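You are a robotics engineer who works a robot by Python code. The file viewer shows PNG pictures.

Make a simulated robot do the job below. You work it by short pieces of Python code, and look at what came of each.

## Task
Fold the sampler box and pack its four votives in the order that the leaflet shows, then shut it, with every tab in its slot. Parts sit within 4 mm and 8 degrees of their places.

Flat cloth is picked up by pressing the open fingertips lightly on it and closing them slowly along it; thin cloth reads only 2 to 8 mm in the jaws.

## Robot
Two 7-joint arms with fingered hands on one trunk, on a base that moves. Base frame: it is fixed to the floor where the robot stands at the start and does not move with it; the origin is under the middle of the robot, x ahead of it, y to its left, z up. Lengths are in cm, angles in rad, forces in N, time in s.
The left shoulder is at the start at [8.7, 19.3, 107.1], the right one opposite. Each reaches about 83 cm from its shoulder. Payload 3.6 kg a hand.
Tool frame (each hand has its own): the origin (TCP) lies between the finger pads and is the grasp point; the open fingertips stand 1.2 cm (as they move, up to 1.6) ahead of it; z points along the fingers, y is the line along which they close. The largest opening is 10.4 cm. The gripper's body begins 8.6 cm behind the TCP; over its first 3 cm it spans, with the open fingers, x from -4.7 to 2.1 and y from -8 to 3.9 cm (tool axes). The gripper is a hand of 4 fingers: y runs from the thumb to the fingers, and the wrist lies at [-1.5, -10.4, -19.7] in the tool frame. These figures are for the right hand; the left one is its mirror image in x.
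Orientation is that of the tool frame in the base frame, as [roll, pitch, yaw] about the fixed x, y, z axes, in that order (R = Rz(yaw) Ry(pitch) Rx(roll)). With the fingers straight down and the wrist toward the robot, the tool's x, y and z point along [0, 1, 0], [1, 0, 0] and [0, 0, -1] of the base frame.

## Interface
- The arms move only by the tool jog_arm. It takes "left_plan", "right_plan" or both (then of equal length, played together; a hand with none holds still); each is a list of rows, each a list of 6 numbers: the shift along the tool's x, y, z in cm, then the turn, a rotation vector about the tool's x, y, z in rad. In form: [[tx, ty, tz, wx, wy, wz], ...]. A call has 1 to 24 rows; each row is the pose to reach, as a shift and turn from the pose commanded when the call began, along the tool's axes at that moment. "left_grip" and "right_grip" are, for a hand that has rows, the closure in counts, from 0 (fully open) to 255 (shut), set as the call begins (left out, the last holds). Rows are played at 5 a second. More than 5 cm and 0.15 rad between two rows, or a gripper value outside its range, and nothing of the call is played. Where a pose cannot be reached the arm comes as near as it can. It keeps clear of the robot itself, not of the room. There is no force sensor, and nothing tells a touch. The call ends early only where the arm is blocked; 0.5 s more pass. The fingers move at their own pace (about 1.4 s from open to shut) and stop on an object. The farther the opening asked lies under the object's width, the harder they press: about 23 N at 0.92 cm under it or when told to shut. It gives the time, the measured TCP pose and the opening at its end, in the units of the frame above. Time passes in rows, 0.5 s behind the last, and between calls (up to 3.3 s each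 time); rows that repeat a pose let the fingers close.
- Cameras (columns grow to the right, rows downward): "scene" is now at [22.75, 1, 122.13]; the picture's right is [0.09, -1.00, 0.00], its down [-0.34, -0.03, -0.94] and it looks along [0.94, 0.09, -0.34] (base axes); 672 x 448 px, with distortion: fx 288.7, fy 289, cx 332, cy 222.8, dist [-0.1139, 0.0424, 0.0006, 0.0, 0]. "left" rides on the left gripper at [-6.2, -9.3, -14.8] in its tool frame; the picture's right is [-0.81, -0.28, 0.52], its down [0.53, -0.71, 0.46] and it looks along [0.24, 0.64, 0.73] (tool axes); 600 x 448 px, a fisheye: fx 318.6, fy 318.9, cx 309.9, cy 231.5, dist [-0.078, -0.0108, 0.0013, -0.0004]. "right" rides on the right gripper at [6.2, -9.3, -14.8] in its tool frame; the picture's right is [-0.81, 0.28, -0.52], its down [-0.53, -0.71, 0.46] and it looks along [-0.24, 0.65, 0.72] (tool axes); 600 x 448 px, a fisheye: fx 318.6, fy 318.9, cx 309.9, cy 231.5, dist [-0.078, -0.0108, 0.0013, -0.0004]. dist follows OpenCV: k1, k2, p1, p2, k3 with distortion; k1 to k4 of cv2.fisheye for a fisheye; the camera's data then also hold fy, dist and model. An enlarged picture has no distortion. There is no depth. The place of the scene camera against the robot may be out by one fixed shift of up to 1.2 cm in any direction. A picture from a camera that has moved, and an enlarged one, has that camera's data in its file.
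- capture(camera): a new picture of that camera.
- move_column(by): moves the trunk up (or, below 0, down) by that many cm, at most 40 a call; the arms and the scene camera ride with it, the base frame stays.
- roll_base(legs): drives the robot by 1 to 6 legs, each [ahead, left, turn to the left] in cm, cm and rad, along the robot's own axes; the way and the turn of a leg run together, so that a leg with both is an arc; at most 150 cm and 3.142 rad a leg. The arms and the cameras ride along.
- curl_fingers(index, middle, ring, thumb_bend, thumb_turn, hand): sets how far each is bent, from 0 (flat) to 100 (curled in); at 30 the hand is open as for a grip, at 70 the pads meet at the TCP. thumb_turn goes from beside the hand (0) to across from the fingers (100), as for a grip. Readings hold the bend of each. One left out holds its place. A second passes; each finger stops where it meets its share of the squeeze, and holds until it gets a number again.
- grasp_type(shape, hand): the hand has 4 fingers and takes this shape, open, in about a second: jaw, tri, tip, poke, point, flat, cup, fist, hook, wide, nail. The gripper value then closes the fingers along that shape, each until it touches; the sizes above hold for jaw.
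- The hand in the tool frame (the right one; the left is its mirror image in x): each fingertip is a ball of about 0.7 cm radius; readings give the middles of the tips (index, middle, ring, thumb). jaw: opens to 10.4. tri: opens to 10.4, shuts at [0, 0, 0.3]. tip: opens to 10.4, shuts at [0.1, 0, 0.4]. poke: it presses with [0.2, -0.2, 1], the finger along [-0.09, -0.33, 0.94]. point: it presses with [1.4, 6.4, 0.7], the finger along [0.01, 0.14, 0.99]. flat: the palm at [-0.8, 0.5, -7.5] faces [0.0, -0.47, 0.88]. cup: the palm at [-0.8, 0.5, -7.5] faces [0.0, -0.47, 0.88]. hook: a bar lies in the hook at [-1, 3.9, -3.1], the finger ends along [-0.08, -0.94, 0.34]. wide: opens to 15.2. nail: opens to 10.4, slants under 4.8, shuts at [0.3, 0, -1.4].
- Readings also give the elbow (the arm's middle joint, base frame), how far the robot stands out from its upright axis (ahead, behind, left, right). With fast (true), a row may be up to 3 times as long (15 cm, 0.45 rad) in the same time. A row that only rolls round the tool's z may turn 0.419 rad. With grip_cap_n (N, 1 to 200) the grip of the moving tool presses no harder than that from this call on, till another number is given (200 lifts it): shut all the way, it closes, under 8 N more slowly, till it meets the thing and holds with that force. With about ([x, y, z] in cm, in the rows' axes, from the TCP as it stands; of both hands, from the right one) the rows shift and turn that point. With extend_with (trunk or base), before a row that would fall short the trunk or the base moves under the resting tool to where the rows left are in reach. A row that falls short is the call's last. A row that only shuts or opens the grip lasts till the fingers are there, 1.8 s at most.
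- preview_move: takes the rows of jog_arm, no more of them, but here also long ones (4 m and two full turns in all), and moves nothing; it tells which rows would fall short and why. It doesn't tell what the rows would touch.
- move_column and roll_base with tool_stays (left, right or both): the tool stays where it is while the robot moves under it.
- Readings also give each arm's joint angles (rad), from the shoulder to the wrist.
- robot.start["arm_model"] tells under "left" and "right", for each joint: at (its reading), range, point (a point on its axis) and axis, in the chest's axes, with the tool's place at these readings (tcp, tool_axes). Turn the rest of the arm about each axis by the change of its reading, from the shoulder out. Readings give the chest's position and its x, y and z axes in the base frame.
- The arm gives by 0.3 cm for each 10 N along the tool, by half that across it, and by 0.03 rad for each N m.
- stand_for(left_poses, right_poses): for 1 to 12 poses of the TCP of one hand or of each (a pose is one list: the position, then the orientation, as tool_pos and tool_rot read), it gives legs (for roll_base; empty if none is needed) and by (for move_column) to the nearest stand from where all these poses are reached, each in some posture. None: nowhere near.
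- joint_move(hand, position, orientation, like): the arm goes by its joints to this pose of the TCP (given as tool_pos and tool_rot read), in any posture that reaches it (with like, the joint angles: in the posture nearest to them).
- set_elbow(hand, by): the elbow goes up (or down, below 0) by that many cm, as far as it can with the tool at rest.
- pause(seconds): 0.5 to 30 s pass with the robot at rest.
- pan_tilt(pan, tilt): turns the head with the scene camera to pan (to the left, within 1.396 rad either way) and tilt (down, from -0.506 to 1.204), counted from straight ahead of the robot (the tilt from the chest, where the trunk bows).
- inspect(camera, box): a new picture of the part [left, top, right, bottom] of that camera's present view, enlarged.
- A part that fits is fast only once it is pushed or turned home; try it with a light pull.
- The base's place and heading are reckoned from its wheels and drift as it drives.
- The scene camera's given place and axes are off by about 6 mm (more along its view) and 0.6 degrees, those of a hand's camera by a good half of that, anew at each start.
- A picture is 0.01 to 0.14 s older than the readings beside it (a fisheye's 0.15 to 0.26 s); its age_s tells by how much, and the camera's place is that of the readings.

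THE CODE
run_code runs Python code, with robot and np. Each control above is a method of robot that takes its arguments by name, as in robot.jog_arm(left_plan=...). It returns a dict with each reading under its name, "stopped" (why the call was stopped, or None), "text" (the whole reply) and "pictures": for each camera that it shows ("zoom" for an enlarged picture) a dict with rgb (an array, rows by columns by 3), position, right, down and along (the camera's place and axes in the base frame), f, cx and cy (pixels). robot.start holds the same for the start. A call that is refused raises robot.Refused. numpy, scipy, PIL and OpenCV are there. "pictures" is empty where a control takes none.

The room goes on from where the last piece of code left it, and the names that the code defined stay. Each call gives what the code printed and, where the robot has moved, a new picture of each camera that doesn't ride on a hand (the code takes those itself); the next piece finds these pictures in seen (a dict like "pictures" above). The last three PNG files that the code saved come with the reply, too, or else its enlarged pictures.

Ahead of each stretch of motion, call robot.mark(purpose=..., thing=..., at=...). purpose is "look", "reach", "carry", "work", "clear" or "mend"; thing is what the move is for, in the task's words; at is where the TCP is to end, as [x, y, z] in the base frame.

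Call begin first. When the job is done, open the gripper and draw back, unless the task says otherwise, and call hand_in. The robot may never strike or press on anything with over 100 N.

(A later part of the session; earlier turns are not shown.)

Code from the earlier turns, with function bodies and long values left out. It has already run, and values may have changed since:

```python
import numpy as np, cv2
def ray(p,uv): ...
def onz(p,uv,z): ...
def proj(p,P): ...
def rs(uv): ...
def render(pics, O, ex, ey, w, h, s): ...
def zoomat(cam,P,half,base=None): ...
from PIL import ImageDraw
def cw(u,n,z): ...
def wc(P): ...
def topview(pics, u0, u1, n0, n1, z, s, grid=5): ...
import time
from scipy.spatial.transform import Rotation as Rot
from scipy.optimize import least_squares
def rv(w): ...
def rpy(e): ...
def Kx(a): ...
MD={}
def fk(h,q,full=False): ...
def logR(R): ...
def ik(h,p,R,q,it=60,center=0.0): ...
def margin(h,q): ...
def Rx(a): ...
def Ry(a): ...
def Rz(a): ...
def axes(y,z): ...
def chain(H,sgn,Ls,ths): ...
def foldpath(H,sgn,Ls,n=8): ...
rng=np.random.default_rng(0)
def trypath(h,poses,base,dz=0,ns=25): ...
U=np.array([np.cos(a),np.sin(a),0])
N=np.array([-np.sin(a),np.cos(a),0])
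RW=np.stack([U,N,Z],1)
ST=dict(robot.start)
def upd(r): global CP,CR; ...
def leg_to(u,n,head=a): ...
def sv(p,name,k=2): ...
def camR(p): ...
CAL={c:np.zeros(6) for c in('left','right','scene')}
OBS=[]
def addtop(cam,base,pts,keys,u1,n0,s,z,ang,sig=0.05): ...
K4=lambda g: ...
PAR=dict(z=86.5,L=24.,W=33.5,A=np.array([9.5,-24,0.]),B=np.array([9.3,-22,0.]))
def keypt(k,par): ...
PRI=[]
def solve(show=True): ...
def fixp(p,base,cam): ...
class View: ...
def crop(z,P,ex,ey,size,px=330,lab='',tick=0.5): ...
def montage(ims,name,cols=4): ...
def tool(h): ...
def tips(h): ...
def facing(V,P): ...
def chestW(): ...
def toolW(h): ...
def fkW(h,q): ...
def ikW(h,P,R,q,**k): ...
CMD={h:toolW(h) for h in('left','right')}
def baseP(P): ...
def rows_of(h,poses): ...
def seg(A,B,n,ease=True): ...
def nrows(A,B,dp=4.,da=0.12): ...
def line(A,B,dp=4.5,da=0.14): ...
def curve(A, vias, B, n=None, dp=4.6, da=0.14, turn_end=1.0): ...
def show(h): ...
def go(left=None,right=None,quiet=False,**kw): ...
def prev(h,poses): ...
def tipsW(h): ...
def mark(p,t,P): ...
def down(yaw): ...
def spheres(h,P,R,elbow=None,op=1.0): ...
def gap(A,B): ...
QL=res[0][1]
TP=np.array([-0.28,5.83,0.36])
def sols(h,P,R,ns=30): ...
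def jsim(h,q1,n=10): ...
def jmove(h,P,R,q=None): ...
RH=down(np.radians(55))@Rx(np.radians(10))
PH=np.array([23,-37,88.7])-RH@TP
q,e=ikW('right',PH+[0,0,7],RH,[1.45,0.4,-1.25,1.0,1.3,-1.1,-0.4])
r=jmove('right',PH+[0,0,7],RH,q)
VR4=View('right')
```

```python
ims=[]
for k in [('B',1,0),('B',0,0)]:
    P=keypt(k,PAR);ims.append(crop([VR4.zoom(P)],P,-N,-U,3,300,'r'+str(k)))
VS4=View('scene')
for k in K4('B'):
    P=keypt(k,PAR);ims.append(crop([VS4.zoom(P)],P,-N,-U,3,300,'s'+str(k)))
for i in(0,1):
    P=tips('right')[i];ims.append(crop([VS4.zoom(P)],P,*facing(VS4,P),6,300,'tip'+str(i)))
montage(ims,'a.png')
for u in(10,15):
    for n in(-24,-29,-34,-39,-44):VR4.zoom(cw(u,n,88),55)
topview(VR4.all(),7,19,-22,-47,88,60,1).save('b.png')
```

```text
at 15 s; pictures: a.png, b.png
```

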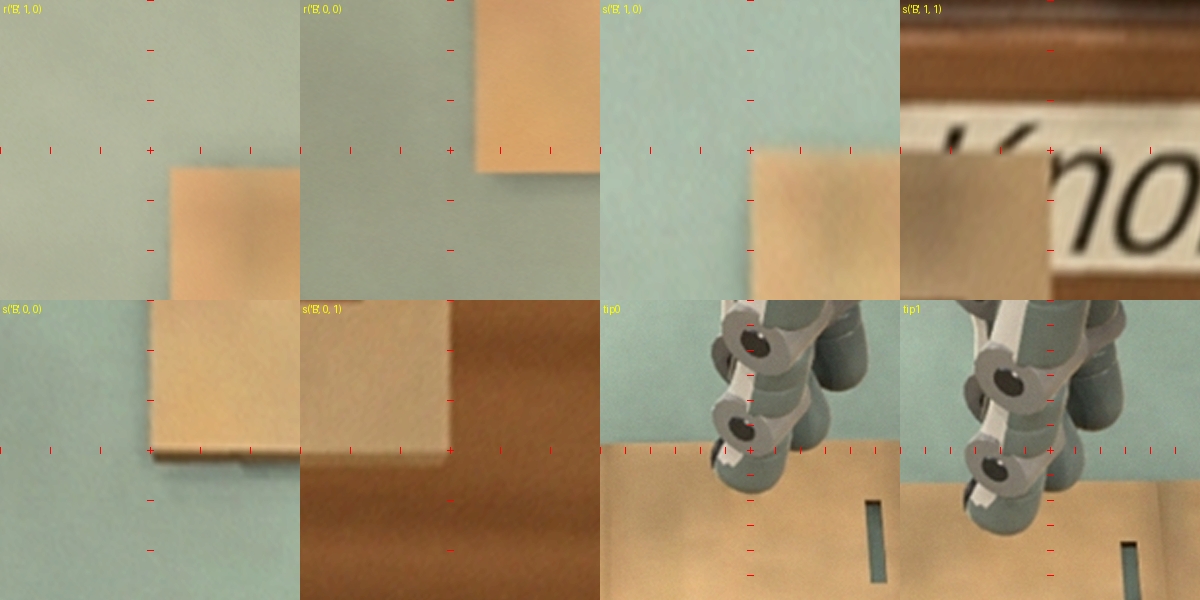

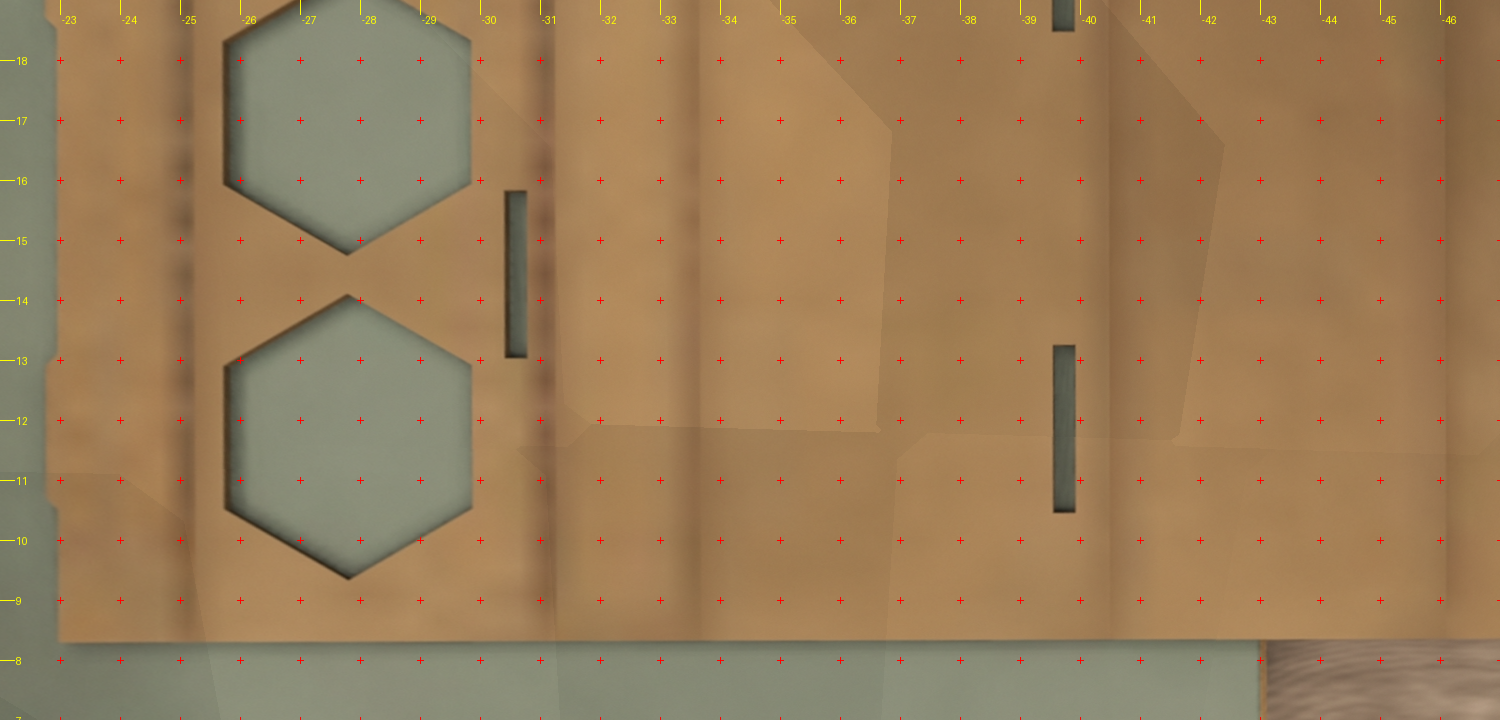

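```python
VR4.add(keypt(('B',1,0),PAR)-0.21*N-0.18*U,('B',1,0),0.05);VR4.add(keypt(('B',0,0),PAR)-0.26*N-0.22*U,('B',0,0),0.05)
P=tips('right')[0];ex,ey=facing(VS4,P);VS4.add(P+0.0*ex+0.12*ey,('fix',tuple(P)),0.1)
res=solve()
RH2=RH@Ry(np.radians(0))
PH=np.array([23,-37,PAR['z']+0.7])-RH@TP
print(PH)
go(right=seg(CMD['right'],(PH+[0,0,0.8],RH),5)+seg((PH+[0,0,0.8],RH),(PH,RH),2));print(tipsW('right'),ST['right_fingertips'],ST['right_bend'])
VS=View('scene');P=tips('right')[0]
montage([crop([VS.zoom(P)],P,*facing(VS,P),8,600,'scene')]+[crop([V.zoom(P)],P,*facing(V,P),8,600,V.cam) for V in (View('left'),)],'a.png',2)
```

```text
cost 9.9 n 28
z 88.021 +- 0.14
L 23.038 +- 0.09
W 32.291 +- 0.11
A [  8.51 -23.07   0.01] +- [0.15 0.11 0.  ]
B [  8.53 -22.85   0.  ] +- [0.1  0.08 0.  ]
left [-0.03 -0.26 -0.3 ] [-0.14  0.2  -0.29]
right [ 0.07 -0.17  0.19] [-0.05 -0.31 -0.29]
scene [ 0.78 -0.12  0.35] [-0.26  0.    0.3 ]
[ 19.51 -41.49  90.09]
["right joints allow a turn about the tool's z of: [1.745, -0.175]"]
right tcp [ 19.6  -41.45  90.44] off [0.09 0.04 0.35] rot off deg [ 0.36 -0.18 -0.27] open 10.3 q [ 1.4   0.21 -1.13  0.73  1.3  -1.06 -0.59]
[[ 22.4  -36.49  89.22]
 [ 23.72 -37.54  89.05]
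 [ 25.27 -38.35  89.39]
 [ 16.16 -46.24  91.14]] [[0.58, 5.79, 0.26], [-1.1, 5.73, 0.44], [-2.84, 5.9, 0.06], [0.04, -5.93, 0.29]] [30.0, 31.0, 30.0, 30.0, 97.0]
at 17 s; pictures: scene, a.png
```

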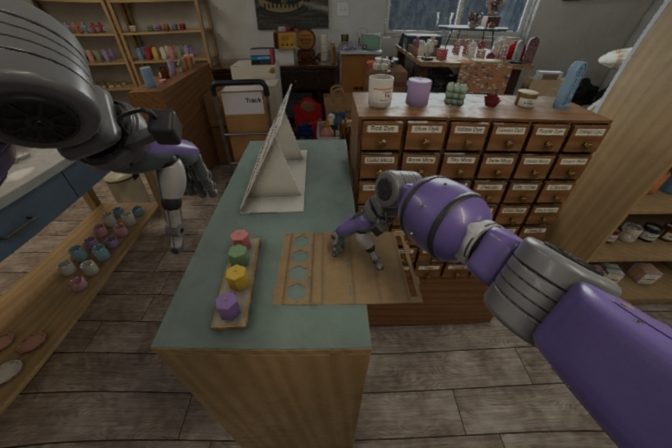

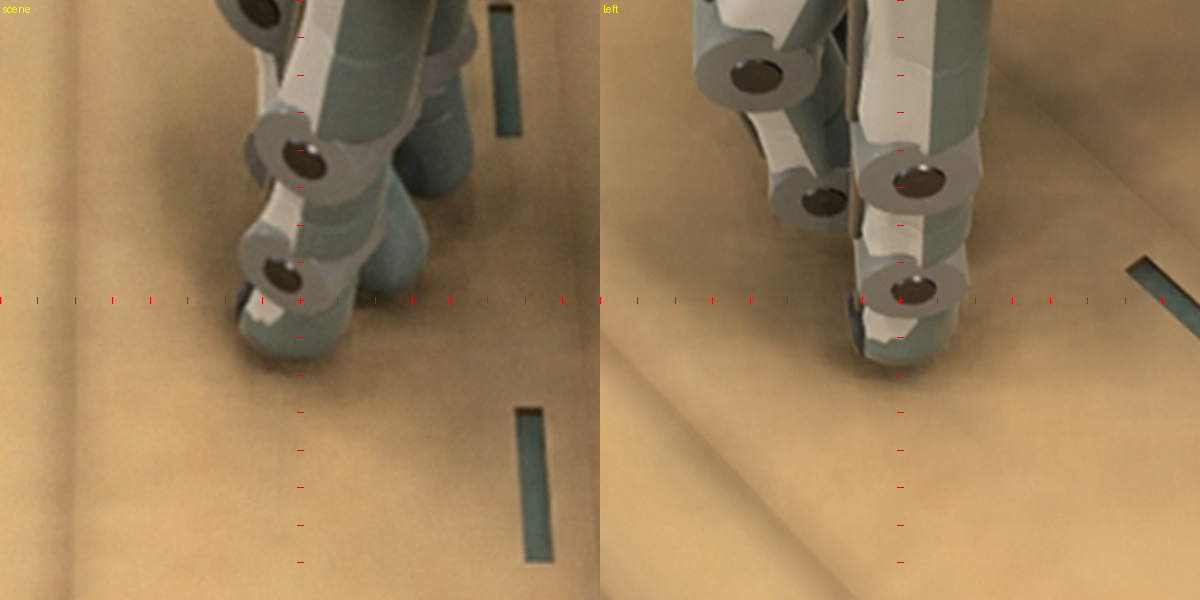

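```python
mark('work','slide the sampler box blank over the end of the counter',PH+[-12.5,2.5,0])
go(right=seg(CMD['right'],(PH+[-4,0.8,0],RH),5));print(tipsW('right'),ST['right_bend'])
def look(cams=('scene',),u0=-7,u1=33,n0=-12,n1=-58,z=88,s=20,name='a.png'):
    ims=[]
    for c in cams:
        V=View(c)
        for u in np.linspace(u0+5,u1-5,3):
            for n in np.linspace(n0-5,n1+5,4):
                uv=proj(V.p,cw(u,n,z))[0]
                if 0<uv[0]<V.raw['rgb'].shape[1] and 0<uv[1]<448:V.zoom(cw(u,n,z),60)
        ims.append(topview(V.all(),u0,u1,n0,n1,z,s))
    montage(ims,name,len(ims))
look(('scene','left'))
```

```text
["right joints allow a turn about the tool's z of: [2.094, -0.524]"]
right tcp [ 15.61 -40.49  90.3 ] off [0.1  0.2  0.21] rot off deg [ 0.4  -0.42 -0.33] open 10.38 q [ 1.35  0.36 -1.2   1.09  1.24 -1.06 -0.36]
[[ 18.42 -35.53  89.09]
 [ 19.83 -36.26  88.94]
 [ 21.29 -37.39  89.28]
 [ 12.17 -45.27  90.99]] [30.0, 30.0, 30.0, 30.0, 97.0]
at 18 s; pictures: scene, a.png
```

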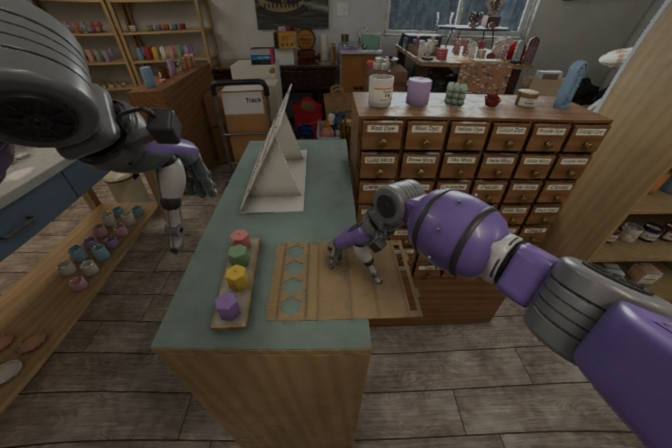

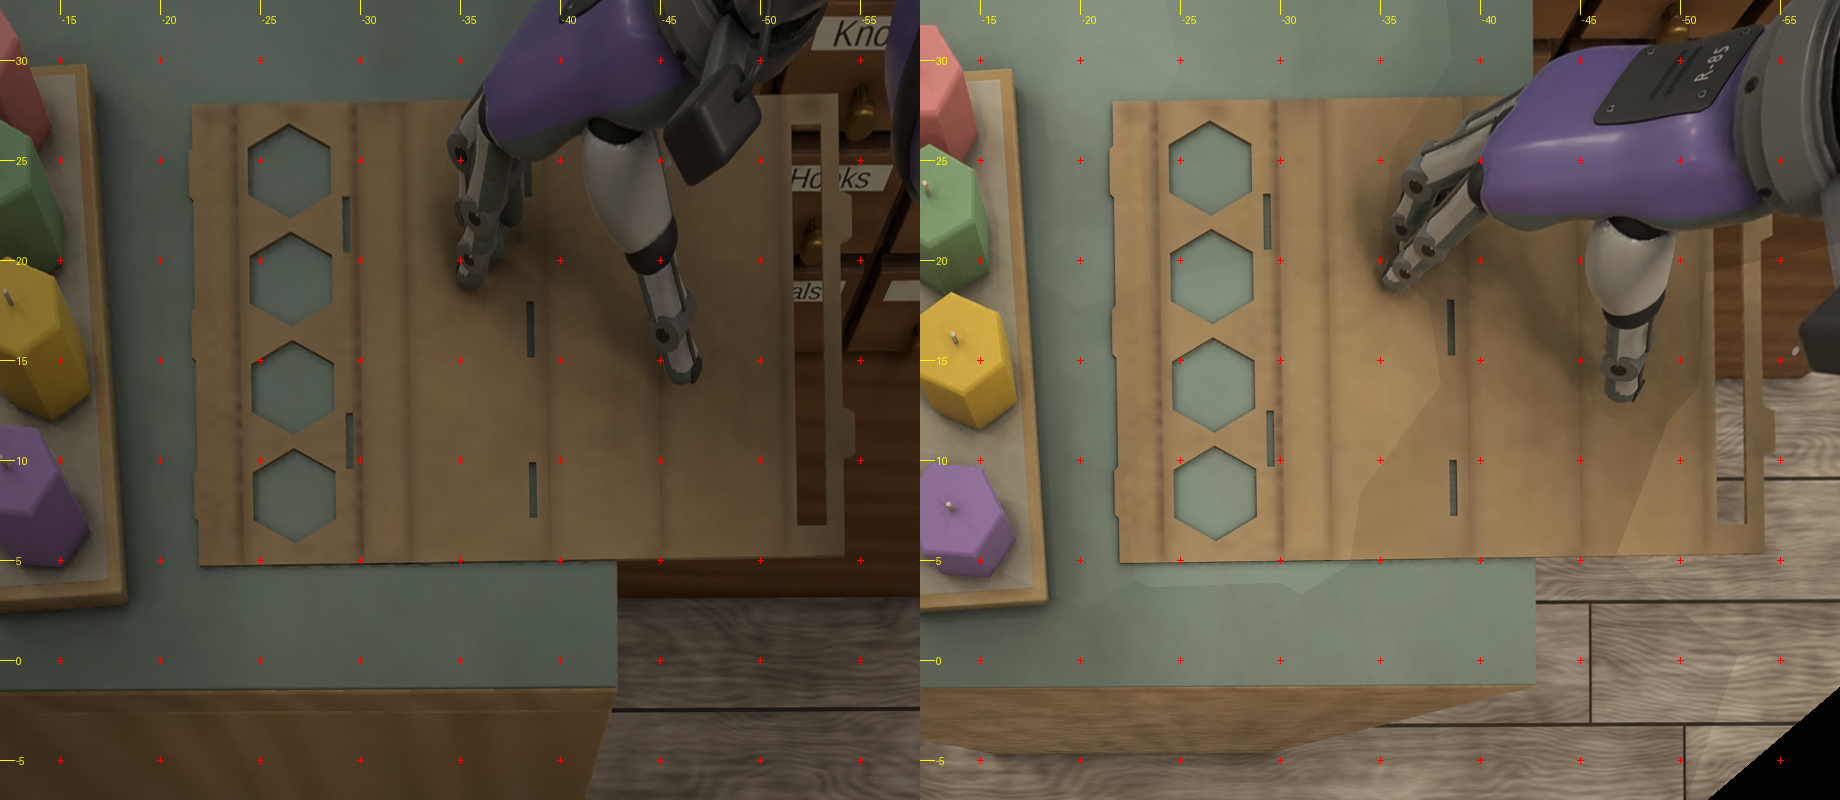

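```python
PH1=PH+[-13.2,2.3,-0.03]
go(right=seg(CMD['right'],(PH1,RH),8));print(tipsW('right'),ST['right_bend'])
look(('scene','left'),u0=-9,u1=25)
```

```text
["right joints allow a turn about the tool's z of: [2.967, -1.396]"]
right tcp [  6.48 -39.01  90.24] off [0.16 0.18 0.18] rot off deg [ 0.49 -0.49 -0.45] open 10.38 q [ 1.24  0.55 -1.25  1.6   1.07 -1.09  0.01]
[[  9.3  -34.05  89.05]
 [ 10.86 -34.84  88.93]
 [ 12.16 -35.92  89.23]
 [  3.06 -43.9   91.06]] [30.0, 29.0, 30.0, 30.0, 97.0]
at 20 s; pictures: scene, a.png
```

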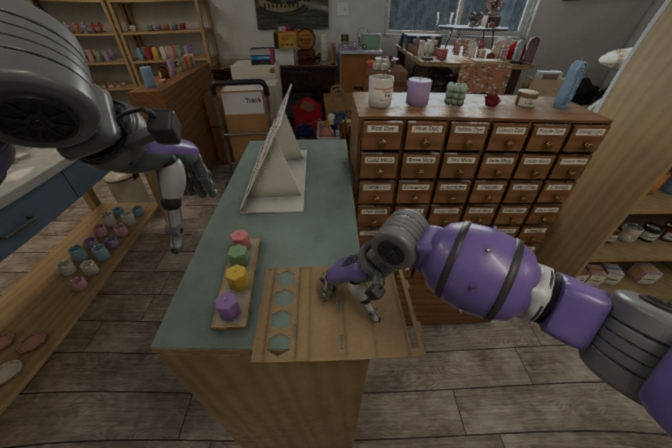

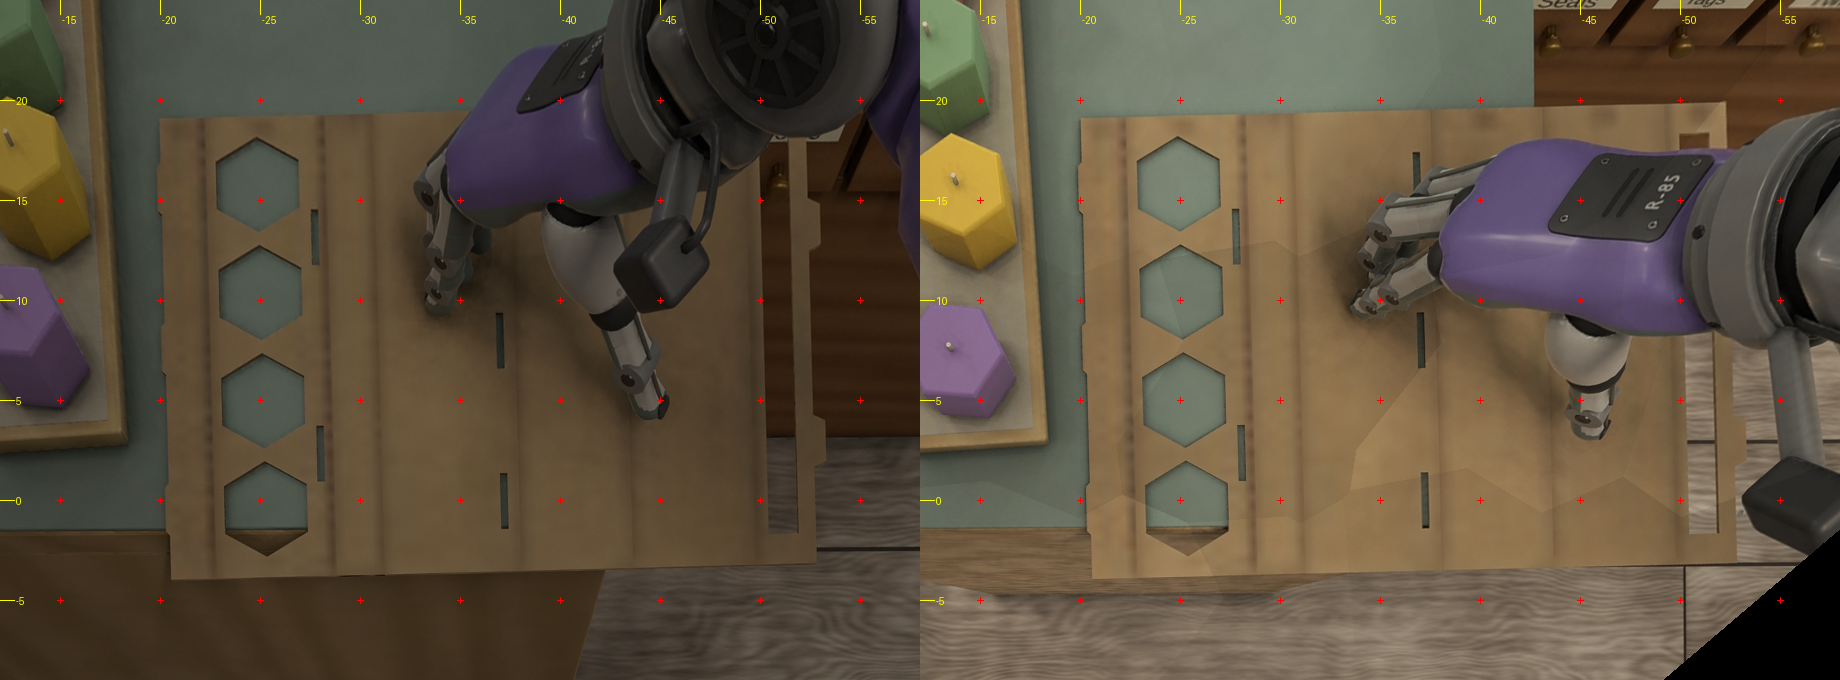

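```python
BOX=dict(u=-3.9,n=-20.6,yaw=np.radians(1.42),z=88.0)
def BR(): return Rz(BOX['yaw'])
def bx(e,s,h=0): return np.array([BOX['u'],BOX['n'],BOX['z']])+BR()@np.array([e,-s,h])
def xb(P):
    d=(np.array(P)-[BOX['u'],BOX['n'],BOX['z']])@BR();d[...,1]*=-1;return d
RG=BR()@axes([0,0,-1],[1,0,0])
PG=bx(0.8-0.4,1.08,-0.075)
Ppre=PG+BR()@[-7,0,1.5]
q,e=ikW('left',Ppre,RG,QL[0],center=1.0);print(q,e,margin('left',q))
jsim('left',q,12)
qr=np.array(ST['right_joint angles']);B=spheres('right',*toolW('right'),fkW('right',qr)[2][3])
q0=np.array(ST['left_joint angles'])
print([gap(spheres('left',*fkW('left',q0*(1-t)+q*t)[:2],fkW('left',q0*(1-t)+q*t)[2][3]),B)[0] for t in np.linspace(0,1,9)])
print(fkW('left',q)[2])
```

```text
[-0.18  0.52 -0.75  2.28  2.39  1.09  1.1 ] 4.2708327006922544e-16 0.23242739265660317
0.0 [  3.12 -16.67 116.43] lowest over counter 115.3
0.1 [  0.3  -24.03 112.19] lowest over counter 109.8
0.2 [ -3.56 -30.76 110.09] lowest over counter 106.6
0.2 [ -7.37 -36.34 110.18] lowest over counter 105.9
0.3 [-10.12 -40.4  111.98] lowest over counter None
0.4 [-11.12 -42.7  114.54] lowest over counter None
0.5 [-10.22 -43.17 116.71] lowest over counter None
0.6 [ -7.83 -41.91 117.36] lowest over counter None
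0.7 [ -4.88 -39.19 115.69] lowest over counter 110.1
0.8 [ -2.58 -35.37 111.42] lowest over counter 104.3
0.8 [ -2.19 -30.91 104.93] lowest over counter 99.1
0.9 [ -4.67 -26.25  97.16] lowest over counter None
1.0 [-10.48 -21.84  89.43] lowest over counter None
[np.float64(22.5), np.float64(9.1), np.float64(-0.9), np.float64(0.7), np.float64(1.4), np.float64(0.3), np.float64(-0.0), np.float64(7.8), np.float64(20.2)]
[[-38.55 -22.01 127.82]
 [-38.5  -15.21 127.82]
 [-41.95 -10.57 120.46]
 [-48.5   -1.5  101.48]
 [-42.52  -8.66  98.98]
 [-30.15 -23.82  99.88]
 [-25.76 -23.72  96.56]]
at 20 s; pictures: none, as the robot has not moved
```

```python
def pathgap(h,q1,B,n=14):
    q0=np.array(ST[h+'_joint angles']);g=[];lo=[];ln=0;Pp=None
    for t in np.linspace(0,1,n):
        P,R,pts=fkW(h,q0*(1-t)+q1*t);S=spheres(h,P,R,pts[3]);g.append(gap(S,B)[0])
        # distance to the counter block raised to the votives' top
        d=np.linalg.norm(np.maximum(0,np.c_[-1.3-S[:,0],S[:,2]-94.5,S[:,1]-1,-43-S[:,1]]),axis=1)-S[:,3];lo.append(d.min())
        if Pp is not None:ln+=np.linalg.norm(P-Pp)
        Pp=P
    return min(g),round(min(lo),1),round(ln)
for Pv in([-11,-14,92],[-11,-8,94],[-13,-10,90],[-12,-3,94]):
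    for yaw in(0,0.3):
        Rv=Rz(yaw)@RG
        qv,e=ikW('left',Pv,Rv,q,center=1.0)
        print(Pv,yaw,qv,round(e,3),round(margin('left',qv),2),pathgap('left',qv,B))
```

```text
[-11, -14, 92] 0 [-0.12  0.95 -0.8   2.43  2.49  1.15  1.4 ] 0.0 0.09 (np.float64(0.2), np.float64(2.2), 69)
[-11, -14, 92] 0.3 [-0.32  0.4  -0.51  2.38  2.37  1.19  1.08] 0.0 0.13 (np.float64(0.0), np.float64(-0.1), 88)
[-11, -8, 94] 0 [-0.06  1.3  -0.87  2.48  2.51  1.12  1.71] 0.0 0.04 (np.float64(2.0), np.float64(2.1), 61)
[-11, -8, 94] 0.3 [-0.34  0.71 -0.42  2.48  2.54  1.24  1.25] 0.0 0.03 (np.float64(1.1), np.float64(0.5), 84)
[-13, -10, 90] 0 [-0.17  1.12 -0.84  2.37  2.38  1.09  1.66] 0.0 0.15 (np.float64(-0.0), np.float64(0.5), 62)
[-13, -10, 90] 0.3 [-0.37  0.62 -0.5   2.36  2.37  1.15  1.33] 0.0 0.16 (np.float64(-1.2), np.float64(2.0), 82)
[-12, -3, 94] 0 [-0.07  1.52 -0.94  2.43  2.39  1.05  2.  ] 0.0 0.08 (np.float64(5.7), np.float64(1.8), 54)
[-12, -3, 94] 0.3 [-0.35  1.12 -0.5   2.48  2.57  1.26  1.66] 0.0 0.04 (np.float64(1.5), np.float64(2.3), 73)
at 20 s; pictures: none, as the robot has not moved
```

```python
qg=q.copy();best=[];t0=time.time()
for it in range(900):
    Pv=np.array([rng.uniform(-14,2),rng.uniform(-18,5),rng.uniform(92,108)])
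    Rv=rv([rng.uniform(-0.2,0.9),rng.uniform(-0.2,0.7),rng.uniform(-0.6,0.6)])@RG
    qv,e=ikW('left',Pv,Rv,qg,it=30,center=1.0)
    if e>0.01 or qv[5]<0.6 or margin('left',qv)<0.15:continue
    g,lo,ln=pathgap('left',qv,B,9)
    if g>5 and lo>4:best.append((ln+np.linalg.norm(Pv-Ppre)+10*np.linalg.norm(logR(Rv@RG.T)),g,lo,ln,Pv,Rv,qv))
best.sort(key=lambda b:b[0]);print(len(best),time.time()-t0)
for b in best[:8]:print(round(b[0]),b[1:5],logR(b[5]@RG.T),b[6])
```

```text
12 33.182700872421265
145 (np.float64(5.7), np.float64(4.5), 123, array([ -4.16, -11.43,  96.01])) [ 0.61  0.61 -0.01] [ 0.13 -0.17 -0.17  2.34  2.39  1.8  -0.49]
147 (np.float64(6.5), np.float64(6.3), 113, array([  0.12, -10.01, 107.52])) [0.79 0.4  0.49] [ 0.38 -0.21 -0.33  2.16  1.86  1.8  -0.24]
148 (np.float64(5.5), np.float64(5.8), 122, array([-5.24, -7.36, 97.08])) [0.61 0.56 0.19] [ 0.1  -0.14 -0.14  2.36  2.32  1.75 -0.34]
148 (np.float64(5.9), np.float64(4.7), 124, array([-6.33, -8.93, 95.92])) [0.52 0.65 0.38] [ 0.15 -0.22 -0.19  2.25  2.17  1.85 -0.17]
150 (np.float64(5.7), np.float64(6.5), 116, array([ -5.36,  -3.82, 100.46])) [0.89 0.59 0.55] [ 0.18 -0.16 -0.19  2.15  1.85  1.74 -0.2 ]
151 (np.float64(6.6), np.float64(4.4), 116, array([  0.43,  -5.59, 105.72])) [0.76 0.36 0.36] [ 0.3  -0.11 -0.18  2.29  2.13  1.68 -0.31]
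151 (np.float64(5.7), np.float64(6.0), 115, array([ -3.45,  -3.72, 105.88])) [0.81 0.37 0.49] [ 0.21 -0.11 -0.2   2.33  1.99  1.67 -0.25]
151 (np.float64(6.0), np.float64(4.8), 126, array([-4.68, -8.44, 96.37])) [0.59 0.66 0.13] [ 0.17 -0.19 -0.11  2.32  2.31  1.83 -0.46]
at 20 s; pictures: none, as the robot has not moved
```

```python
def pathgap(h,q1,B,n=14,q0=None):
    q0=np.array(ST[h+'_joint angles']) if q0 is None else q0;g=[];lo=[];ln=0;Pp=None
    for t in np.linspace(0,1,n):
        P,R,pts=fkW(h,q0*(1-t)+q1*t);S=spheres(h,P,R,pts[3],0.5);g.append(gap(S,B)[0])
        d1=np.linalg.norm(np.maximum(0,np.c_[2-S[:,0],S[:,2]-94.5,S[:,1]+9,-18-S[:,1]]),axis=1)-S[:,3]
        d2=np.linalg.norm(np.maximum(0,np.c_[-4-S[:,0],S[:,2]-88,S[:,1]-2,-55-S[:,1]]),axis=1)-S[:,3];lo.append(min(d1.min(),d2.min()))
        if Pp is not None:ln+=np.linalg.norm(P-Pp)
        Pp=P
    return min(g),round(min(lo),1),round(ln)
best=[];t0=time.time()
for it in range(1200):
    Pv=np.array([rng.uniform(-16,-8),rng.uniform(-20,-3),rng.uniform(89,98)])
    Rv=rv([rng.uniform(-0.3,0.3),rng.uniform(-0.3,0.3),rng.uniform(-0.5,0.2)])@RG
    qv,e=ikW('left',Pv,Rv,qg+np.array([0,rng.uniform(0,1.2),0,0,0,0,0.5]),it=20)
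    if e>0.01 or qv[5]<0.45 or margin('left',qv)<0.12:continue
    g,lo,ln=pathgap('left',qv,B,10)
    if g>5 and lo>3.5:best.append((ln+np.linalg.norm(Pv-Ppre)+10*np.linalg.norm(logR(Rv@RG.T))+10*abs(qv[1]-0.5),g,lo,ln,Pv,Rv,qv))
best.sort(key=lambda b:b[0]);print(len(best),time.time()-t0)
for b in best[:8]:print(round(b[0]),b[1:5],logR(b[5]@RG.T),b[6],fkW('left',b[6])[2][3])
```

```text
94 19.5229549407959
64 (np.float64(5.6), np.float64(5.5), 44, array([-13.02, -16.34,  93.71])) [-0.02 -0.2  -0.49] [-0.23  1.25 -0.8   2.33  1.96  0.67  1.8 ] [-42.03  13.79 116.5 ]
65 (np.float64(8.0), np.float64(6.0), 42, array([-15.62, -16.19,  94.43])) [-0.29 -0.28 -0.46] [-0.4   1.23 -0.7   2.25  1.45  0.65  2.42] [-44.09  13.6  116.85]
65 (np.float64(5.8), np.float64(7.1), 42, array([-11.95, -15.89,  96.99])) [-0.2  -0.24 -0.41] [-0.22  1.31 -0.79  2.38  1.88  0.7   2.08] [-41.08  14.44 118.03]
66 (np.float64(6.5), np.float64(3.9), 43, array([-10.03, -12.16,  94.4 ])) [-0.27 -0.27 -0.31] [-0.38  1.2  -0.54  2.23  1.73  0.6   2.32] [-43.99  13.32 116.1 ]
66 (np.float64(8.1), np.float64(3.6), 43, array([-10.3 , -12.22,  91.96])) [-0.29 -0.04 -0.37] [-0.29  1.35 -0.61  2.27  2.07  0.48  2.19] [-40.76  14.84 119.26]
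66 (np.float64(8.4), np.float64(5.8), 41, array([-12.95, -12.63,  95.82])) [-0.13 -0.27 -0.42] [-0.3   1.38 -0.76  2.3   1.7   0.76  2.23] [-40.75  15.05 120.01]
67 (np.float64(5.4), np.float64(5.5), 47, array([-11.91, -15.51,  92.63])) [-0.15 -0.01 -0.4 ] [-0.16  1.31 -0.77  2.39  2.37  0.62  1.72] [-40.54  14.4  117.79]
67 (np.float64(6.2), np.float64(4.4), 46, array([-12.18, -13.7 ,  90.84])) [-0.22  0.   -0.35] [-0.19  1.31 -0.77  2.32  2.23  0.59  1.95] [-40.79  14.45 118.  ]
at 20 s; pictures: none, as the robot has not moved
```

```python
b=best[0]
mark('reach','end of the narrow front flap of the sampler box',PG)
r=upd(robot.grasp_type(shape='tip',hand='left'));print(ST['left_fingertips'],ST['left_bend'],ST['left_opening'])
r=jmove('left',b[4],b[5],b[6]);show('right');print(ST['chest position'],ST['left_elbow'])
```

```text
[[0.0, 5.78, 0.3], [0.89, -0.3, -4.39], [2.51, -0.69, -5.32], [0.05, -5.87, 0.28]] [30.0, 92.0, 94.0, 30.0, 97.0] 10.37
left tcp [-13.1  -16.35  93.68] off [-0.08 -0.01 -0.03] rot off deg [-0.06 -0.24  0.  ] open 10.4 q [-0.24  1.26 -0.79  2.33  1.95  0.67  1.81]
right tcp [  6.41 -39.11  90.27] off [0.09 0.08 0.21] rot off deg [ 0.34 -0.31 -0.1 ] open 10.35 q [ 1.25  0.55 -1.25  1.61  1.07 -1.09  0.01]
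[23.27, -36.19, 128.29] [9.18, 10.01, 116.65]
at 25 s; pictures: scene
```

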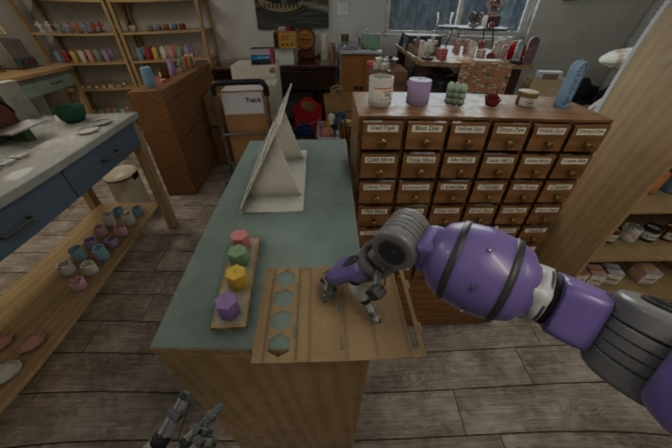

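```python
d2r=np.pi/180
GL=dict(e=0.8,d=1.17,off=np.array([0,0,0.4]))
def front(t1,t2,t3,ds=0,dh=0,extra=0):
    s,h,c=10.68,-0.075,0
    for L,t in zip((2.40,6.03,GL['d']),(t1,t2,t3)):
        c+=t*d2r;s-=L*np.cos(c);h+=L*np.sin(c)
    R=BR()@Rx(c+extra*d2r)@axes([0,0,-1],[1,0,0])
    return bx(GL['e'],s+ds,h+dh)-R@GL['off'],R
G0=front(0,0,0);Gpre=(G0[0]+BR()@[-4,0,0],G0[1])
angs=[(15,3,3),(30,6,6),(45,8,8),(60,10,10),(75,10,10),(90,10,10),(90,15,28),(90,22,45),(90,32,60),(90,44,73),(90,56,84),(90,68,90),(90,80,90),(90,90,90)]
r=prev('left',seg(CMD['left'],Gpre,4)+[G0]+[front(*t) for t in angs])
upd(robot.pan_tilt(pan=0.05,tilt=1.05))
```

```text
left hand would fall short: row 14, 15, 16, 17 (row 14: the arm would meet the robot's body; short by 0.2 cm and 0.942 rad; another posture of the arm reaches the last pose; with extend_with the robot looks for a place from which the rows are in reach)
left fingertips at the last pose, as now bent (base frame): [[62.0, -34.7, 89.2], [55.6, -30.3, 90.1], [54.7, -30.1, 91.7], [58.7, -23.4, 89.2]]
at 26 s; pictures: scene
```

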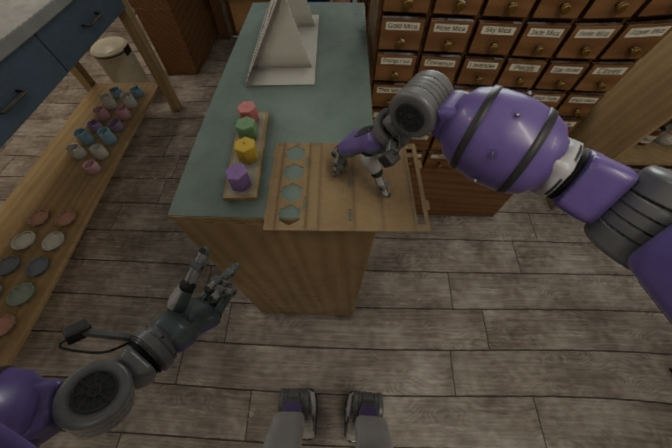

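```python
def pv(h,poses):
    t=robot.preview_move(**{h+'_plan':rows_of(h,poses)})['text'].split('\n')[0]
    return t.replace('left hand would ','').replace('right hand would ','').split('; another')[0].split('; with ext')[0][:130]
def tilt(p,b): P,R=p;R2=R@Ry(b*d2r);return P+R@GL['off']-R2@GL['off'],R2
for b_ in(0,-20,20):
  for du,dn in((0,0),(0,6),(0,12),(6,0),(6,6),(6,12),(0,-6),(6,-6)):
    sh=np.array([du,dn,0]);ps=[tilt(p,b_) for p in [Gpre,G0]+[front(*t) for t in angs]];ps=[(P+sh,R) for P,R in ps]
    print(b_,du,dn,pv('left',seg(CMD['left'],ps[0],3)+ps[1:]))
```

```text
0 0 0 fall short: row 13, 14, 15, 16 (row 13: the arm would meet the robot's body; short by 0.2 cm and 0.942 rad
0 0 6 fall short: row 13, 14, 15 (row 13: the arm would meet the robot's body; short by 0.2 cm and 0.663 rad
0 0 12 fall short: row 13, 14 (row 13: the arm would meet the robot's body; short by 0.1 cm and 0.436 rad
0 6 0 fall short: row 13, 14, 15, 16 (row 13: the arm would meet the robot's body; short by 0.2 cm and 0.908 rad
0 6 6 fall short: row 13, 14, 15 (row 13: the arm would meet the robot's body; short by 0.1 cm and 0.628 rad
0 6 12 fall short: row 13, 14 (row 13: the arm would meet the robot's body; short by 0.1 cm and 0.419 rad
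0 0 -6 fall short: row 13, 14, 15, 16, 17, 18 (row 13: the arm would meet the robot's body; short by 0.3 cm and 1.292 rad
0 6 -6 fall short: row 13, 14, 15, 16, 17, 18 (row 13: the arm would meet the robot's body; short by 0.3 cm and 1.169 rad
-20 0 0 fall short: row 13, 14 (row 13: the arm would meet the robot's body; short by 0.1 cm and 0.314 rad
-20 0 6 fall short: row 13, 14 (row 13: joint 5, 7 at its end (1 is at the shoulder); short by 0.1 cm and 0.384 rad
-20 0 12 fall short: row 13, 14, 15 (row 13: joint 5, 7 at its end (1 is at the shoulder); short by 0.1 cm and 0.541 rad
-20 6 0 fall short: row 13, 14 (row 13: joint 5, 7 at its end (1 is at the shoulder); short by 0.0 cm and 0.279 rad
-20 6 6 fall short: row 13, 14 (row 13: joint 5, 7 at its end (1 is at the shoulder); short by 0.1 cm and 0.436 rad
-20 6 12 fall short: row 13, 14, 15 (row 13: joint 5, 7 at its end (1 is at the shoulder); short by 0.1 cm and 0.593 rad
-20 0 -6 fall short: row 13, 14, 15 (row 13: the arm would meet the robot's body; short by 0.2 cm and 0.593 rad
-20 6 -6 fall short: row 13, 14, 15 (row 13: the arm would meet the robot's body; short by 0.1 cm and 0.524 rad
20 0 0 fall short: row 13, 14, 15, 16, 17, 18 (row 13: the arm would meet the robot's body; short by 0.4 cm and 1.414 rad
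20 0 6 fall short: row 13, 14, 15, 16 (row 13: the arm would meet the robot's body; short by 0.3 cm and 1.117 rad
20 0 12 fall short: row 13, 14, 15 (row 13: the arm would meet the robot's body; short by 0.2 cm and 0.89 rad
20 6 0 fall short: row 5, 6, 7, 8, 13, 14, 15, 16, 17 (row 5: joint 5 at its end (1 is at the shoulder); short by 2.3 cm and 0.279 rad
20 6 6 fall short: row 5, 6, 7, 8, 9, 10, 11, 13, 14, 15, 16 (row 5: joint 5 at its end (1 is at the shoulder); short by 1.4 cm and 0.175
20 6 12 fall short: row 5, 6, 7, 8, 9, 10, 11, 12, 13, 14, 15, 16, 17, 18 (row 5: joint 3, 5 at its end (1 is at the shoulder); short by 0
20 0 -6 fall short: row 13, 14, 15, 16, 17, 18 (row 13: the arm would meet the robot's body; short by 0.4 cm and 1.85 rad
20 6 -6 fall short: row 5, 6, 13, 14, 15, 16, 17, 18 (row 5: joint 5 at its end (1 is at the shoulder); short by 2.8 cm and 0.349 rad
at 26 s; pictures: scene
```

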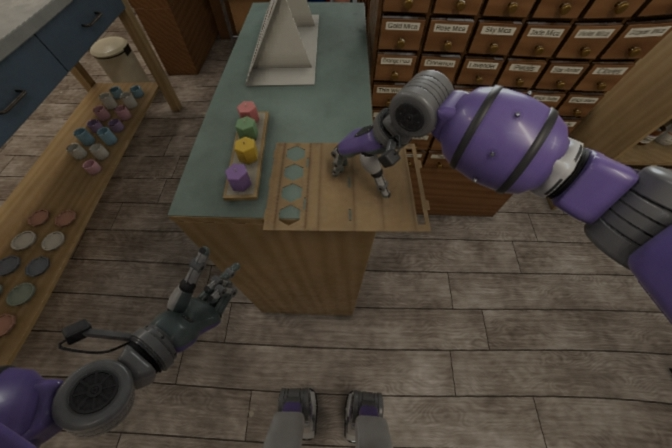

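```python
def rows_of(h,poses):
    P0,R0=CMD[h];out=[];wp=np.zeros(3)
    for P,R in poses:
        w=logR(R0.T@R);n=np.linalg.norm(w)
        if n>1e-6:
            w2=w*(n-2*np.pi)/n
            if np.linalg.norm(w2-wp)<np.linalg.norm(w-wp):w=w2
        wp=w;out.append([float(x) for x in np.r_[R0.T@(np.array(P)-P0),w]])
    return out
for b_ in(0,-15):
  for du,dn in((0,0),(0,6),(6,0)):
    sh=np.array([du,dn,0]);ps=[tilt(p,b_) for p in [Gpre,G0]+[front(*t) for t in angs]];ps=[(P+sh,R) for P,R in ps]
    print(b_,du,dn,pv('left',seg(CMD['left'],ps[0],3)+ps[1:]))
```

```text
0 0 0 every row is in reach
0 0 6 every row is in reach
0 6 0 every row is in reach
-15 0 0 every row is in reach
-15 0 6 every row is in reach
-15 6 0 every row is in reach
at 26 s; pictures: scene
```

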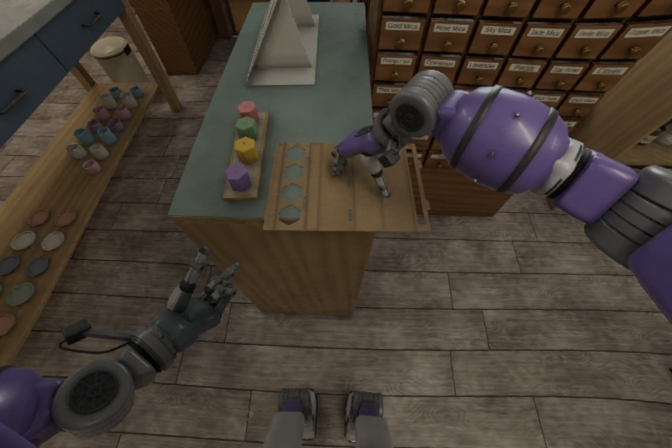

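```python
Gpre=(G0[0]+BR()@[-3,0,0],G0[1])
go(left=curve(CMD['left'],[Gpre[0]+[-5,0,0]],Gpre),left_grip=190);print(ST['left_fingertips'],xb(tipsW('left')))
VS=View('scene');VL=View('left');VR=View('right')
sv(VL.raw,'a.png')
P=cw(*bx(-1,1.1,0));ims=[]
for V in(VS,VL,VR):
    uv=proj(V.p,P)[0];print(uv)
    im=crop([V.zoom(P,70)],P,*facing(V,P),10,600,V.cam);ims.append(im)
def overlay(im,V,P,size,pts,col=(0,255,255),r=3):
    ex,ey=facing(V,P);o=V.p['position'];nrm=np.cross(ex,ey);d=ImageDraw.Draw(im);s=im.size[0]/size
    for Q in pts:
        v=np.array(Q)-o;X=o+v*((P-o)@nrm)/(v@nrm)-P;x,y=im.size[0]/2+s*X@ex,im.size[0]/2+s*X@ey
        rr=r if r>1.5 else r*s*((P-o)@nrm)/(v@nrm);d.ellipse([x-rr,y-rr,x+rr,y+rr],outline=col)
for im,V in zip(ims,(VS,VL,VR)):
    overlay(im,V,P,10,[cw(*bx(0,s)) for s in(0,2.25)]+[cw(*bx(1.05,4.83))]);overlay(im,V,P,10,tips('left')[[0,3]],(0,255,0),0.7)
montage(ims,'b.png',3)
```

```text
["left joints allow a turn about the tool's z of: [5.061, -2.618]"]
left tcp [ -6.51 -21.75  87.95] off [-0.04 -0.    0.03] rot off deg [-0.12  0.18 -0.29] open 2.71 q [ 0.05  0.59 -0.86  2.19  2.5   1.15  1.21]
[[-0.02, 2.02, 0.39], [0.89, -0.3, -4.7], [2.48, -0.74, -5.53], [-0.02, -2.1, 0.3]] [[-2.25  1.07 -2.07]
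 [-7.34  1.95  0.27]
 [-8.18  3.53  0.71]
 [-2.33  1.06  2.05]]
[268.13 232.25]
[324.43 304.82]
[136.28  79.53]
at 28 s; pictures: scene, a.png, b.png
```

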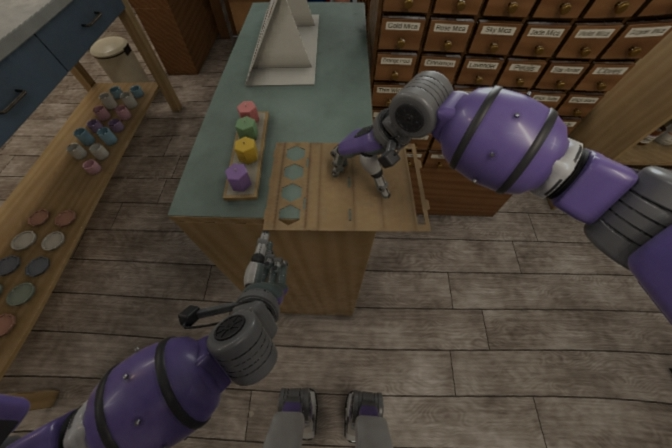

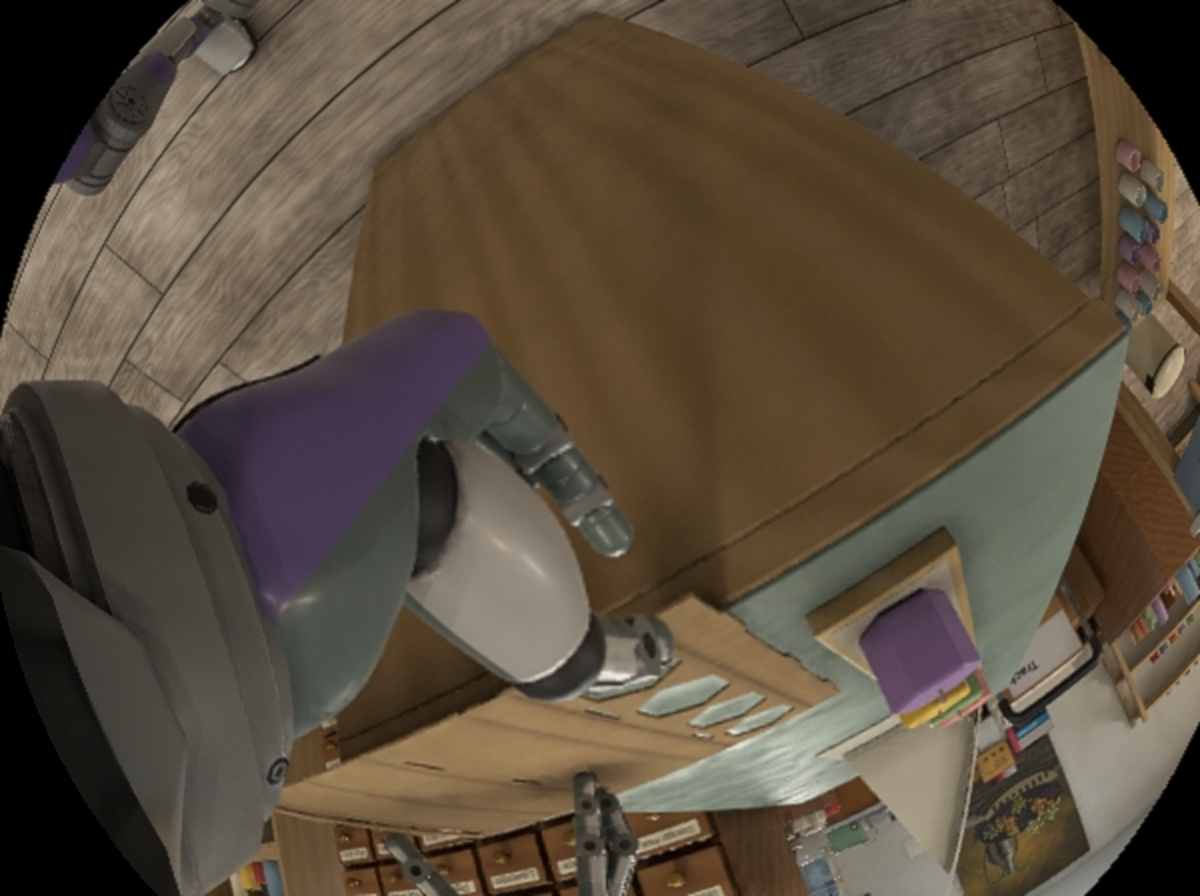

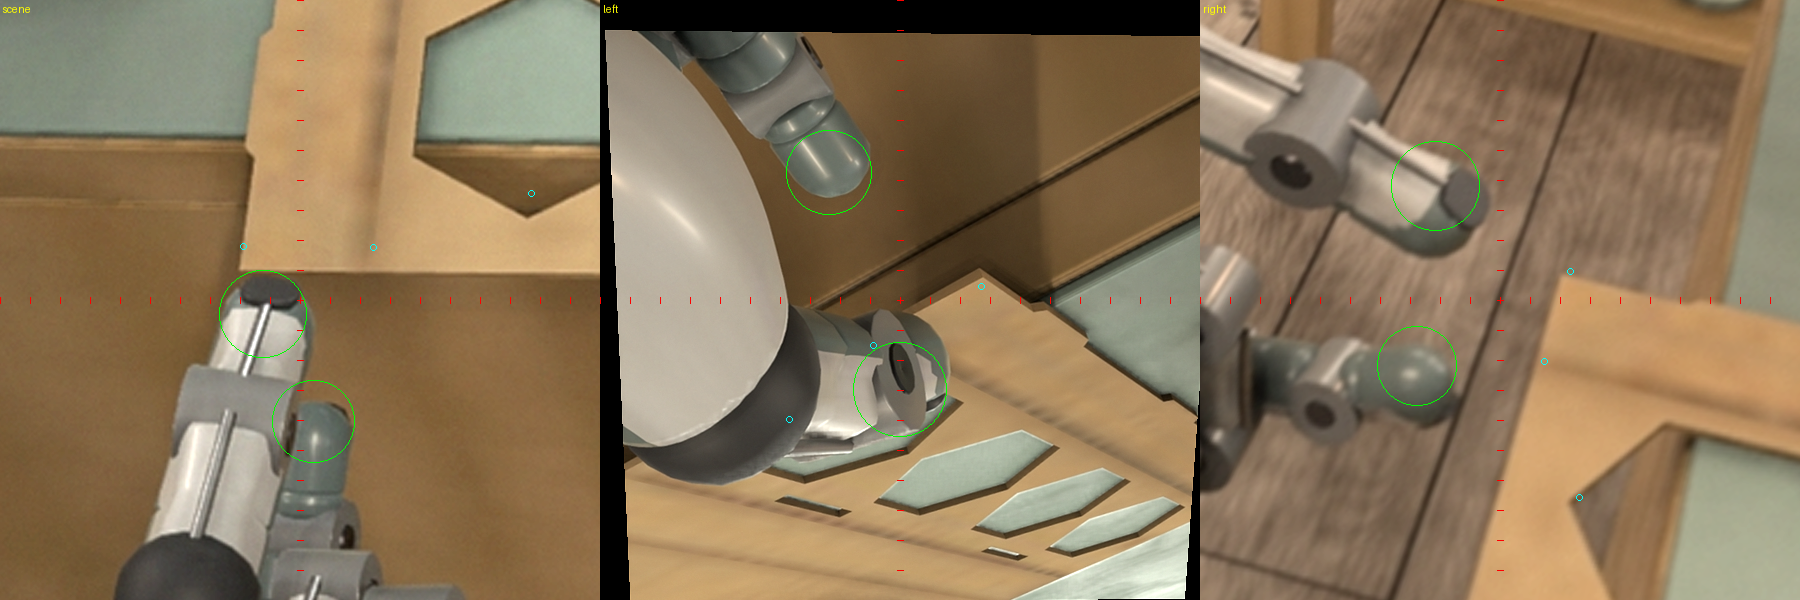

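```python
SH=np.zeros(3)
def fixp(p,base,cam):
    Rn=camR(base);c=CAL[cam];D=Rn@rv(c[3:])@Rn.T;q=dict(p)
    q['position']=np.array(p['position'])+Rn@c[:3]+(SH if cam=='scene' else 0)
    for k in('right','down','along'):q[k]=D@np.array(p[k])
    return q
def pick(V,P,size,px,xy):
    ex,ey=facing(V,P);return np.array(P)+(xy[0]-px/2)*size/px*ex+(xy[1]-px/2)*size/px*ey
def solve(show=True):
    global SH
    names=list(PAR);sizes=[np.size(PAR[k]) for k in names]
    vid={};
    for o in OBS:vid.setdefault((o[0],)+tuple(o[2]),len(vid))
    x0=np.concatenate([np.atleast_1d(PAR[k]) for k in names]+[CAL[c] for c in CAL]+[SH,np.zeros(6*len(vid))])
    def un(x):
        par={};i=0
        for k,s in zip(names,sizes):par[k]=x[i] if s==1 else x[i:i+s];i+=s
        return par,{c:x[i+6*j:i+6*j+6] for j,c in enumerate(CAL)},x[i+18:i+21],x[i+21:].reshape(-1,6)
    def f(x):
        par,cal,sh,nv=un(x);r=[]
        for cam,Rn,o,d,k,sig in OBS:
            c=cal[cam];own=k[0]=='fix' and len(k)>2 and k[2]==cam
            if not own:c=c+nv[vid[(cam,)+tuple(o)]]
            o2=o+Rn@c[:3]+(sh if cam=='scene' else 0);dl=Rn.T@d;d2=Rn@(dl+np.cross(c[3:],dl));v=keypt(k,par)-o2
            r.append(np.cross(v,d2)/sig)
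        for c in cal:
            s=(0.4,0.007) if c=='scene' else (0.22,0.004)
            r+=[cal[c][:3]/s[0],cal[c][3:]/s[1]]
        r+=[sh/0.55,(nv/[.05,.05,.05,.0017,.0017,.0017]).ravel()]
        for g in PRI:r.append(np.atleast_1d(g(par)))
        return np.concatenate(r)
    s=least_squares(f,x0,max_nfev=6);par,cal,sh,nv=un(s.x);PAR.update(par);CAL.update(cal);SH=sh
    sd=un(np.sqrt(np.diag(np.linalg.pinv(s.jac.T@s.jac))))[0]
    if show:
        print('cost',round(s.cost,1),'n',len(OBS))
        for k in par:print(k,np.round(par[k],3),'+-',np.round(sd[k],2))
        for c in cal:print(c,cal[c][:3],np.degrees(cal[c][3:]))
        print('shift',sh)
    return f(s.x)[:3*len(OBS)].reshape(-1,3)
PAR['C']=np.array([-3.9,-20.6,0.0248])
T=tips('left');fx=lambda i,own=None:('fix',tuple(T[i]),own)
VS.add(pick(VS,P,10,600,(240,270)),('C',0,0),0.04);VL.add(pick(VL,P,10,600,(379,269)),('C',0,0),0.04);VR.add(pick(VR,P,10,600,(361,277)),('C',0,0),0.05)
VS.add(pick(VS,P,10,600,(316,438)),fx(0),0.12);VS.add(pick(VS,P,10,600,(268,324)),fx(3),0.12)
VL.add(pick(VL,P,10,600,(226,154)),fx(0,'left'),0.1);VL.add(pick(VL,P,10,600,(302,360)),fx(3,'left'),0.15)
VR.add(pick(VR,P,10,600,(215,384)),fx(0),0.12);VR.add(pick(VR,P,10,600,(238,205)),fx(3),0.12)
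ims=[];PK=[(VS,('C',1,0)),(VS,('C',0,1)),(VL,('C',1,0)),(VL,('C',0,1)),(VR,('C',1,0)),(VR,('C',0,1))]
for V,k in PK:
    Q=keypt(k,PAR);ims.append(crop([V.zoom(Q)],Q,*facing(V,Q),4,300,V.cam+str(k)))
Tr=tips('right')
for V,i in((VR,0),(VR,3),(VS,0),(VS,3),(VL,0),(VL,3)):
    Q=Tr[i];im=crop([V.zoom(Q)],Q,*facing(V,Q),4,300,V.cam+' rtip%d'%i);overlay(im,V,Q,4,[Q],(0,255,0),0.7);ims.append(im)
montage(ims,'a.png',6)
```

```text
at 28 s; pictures: a.png
```

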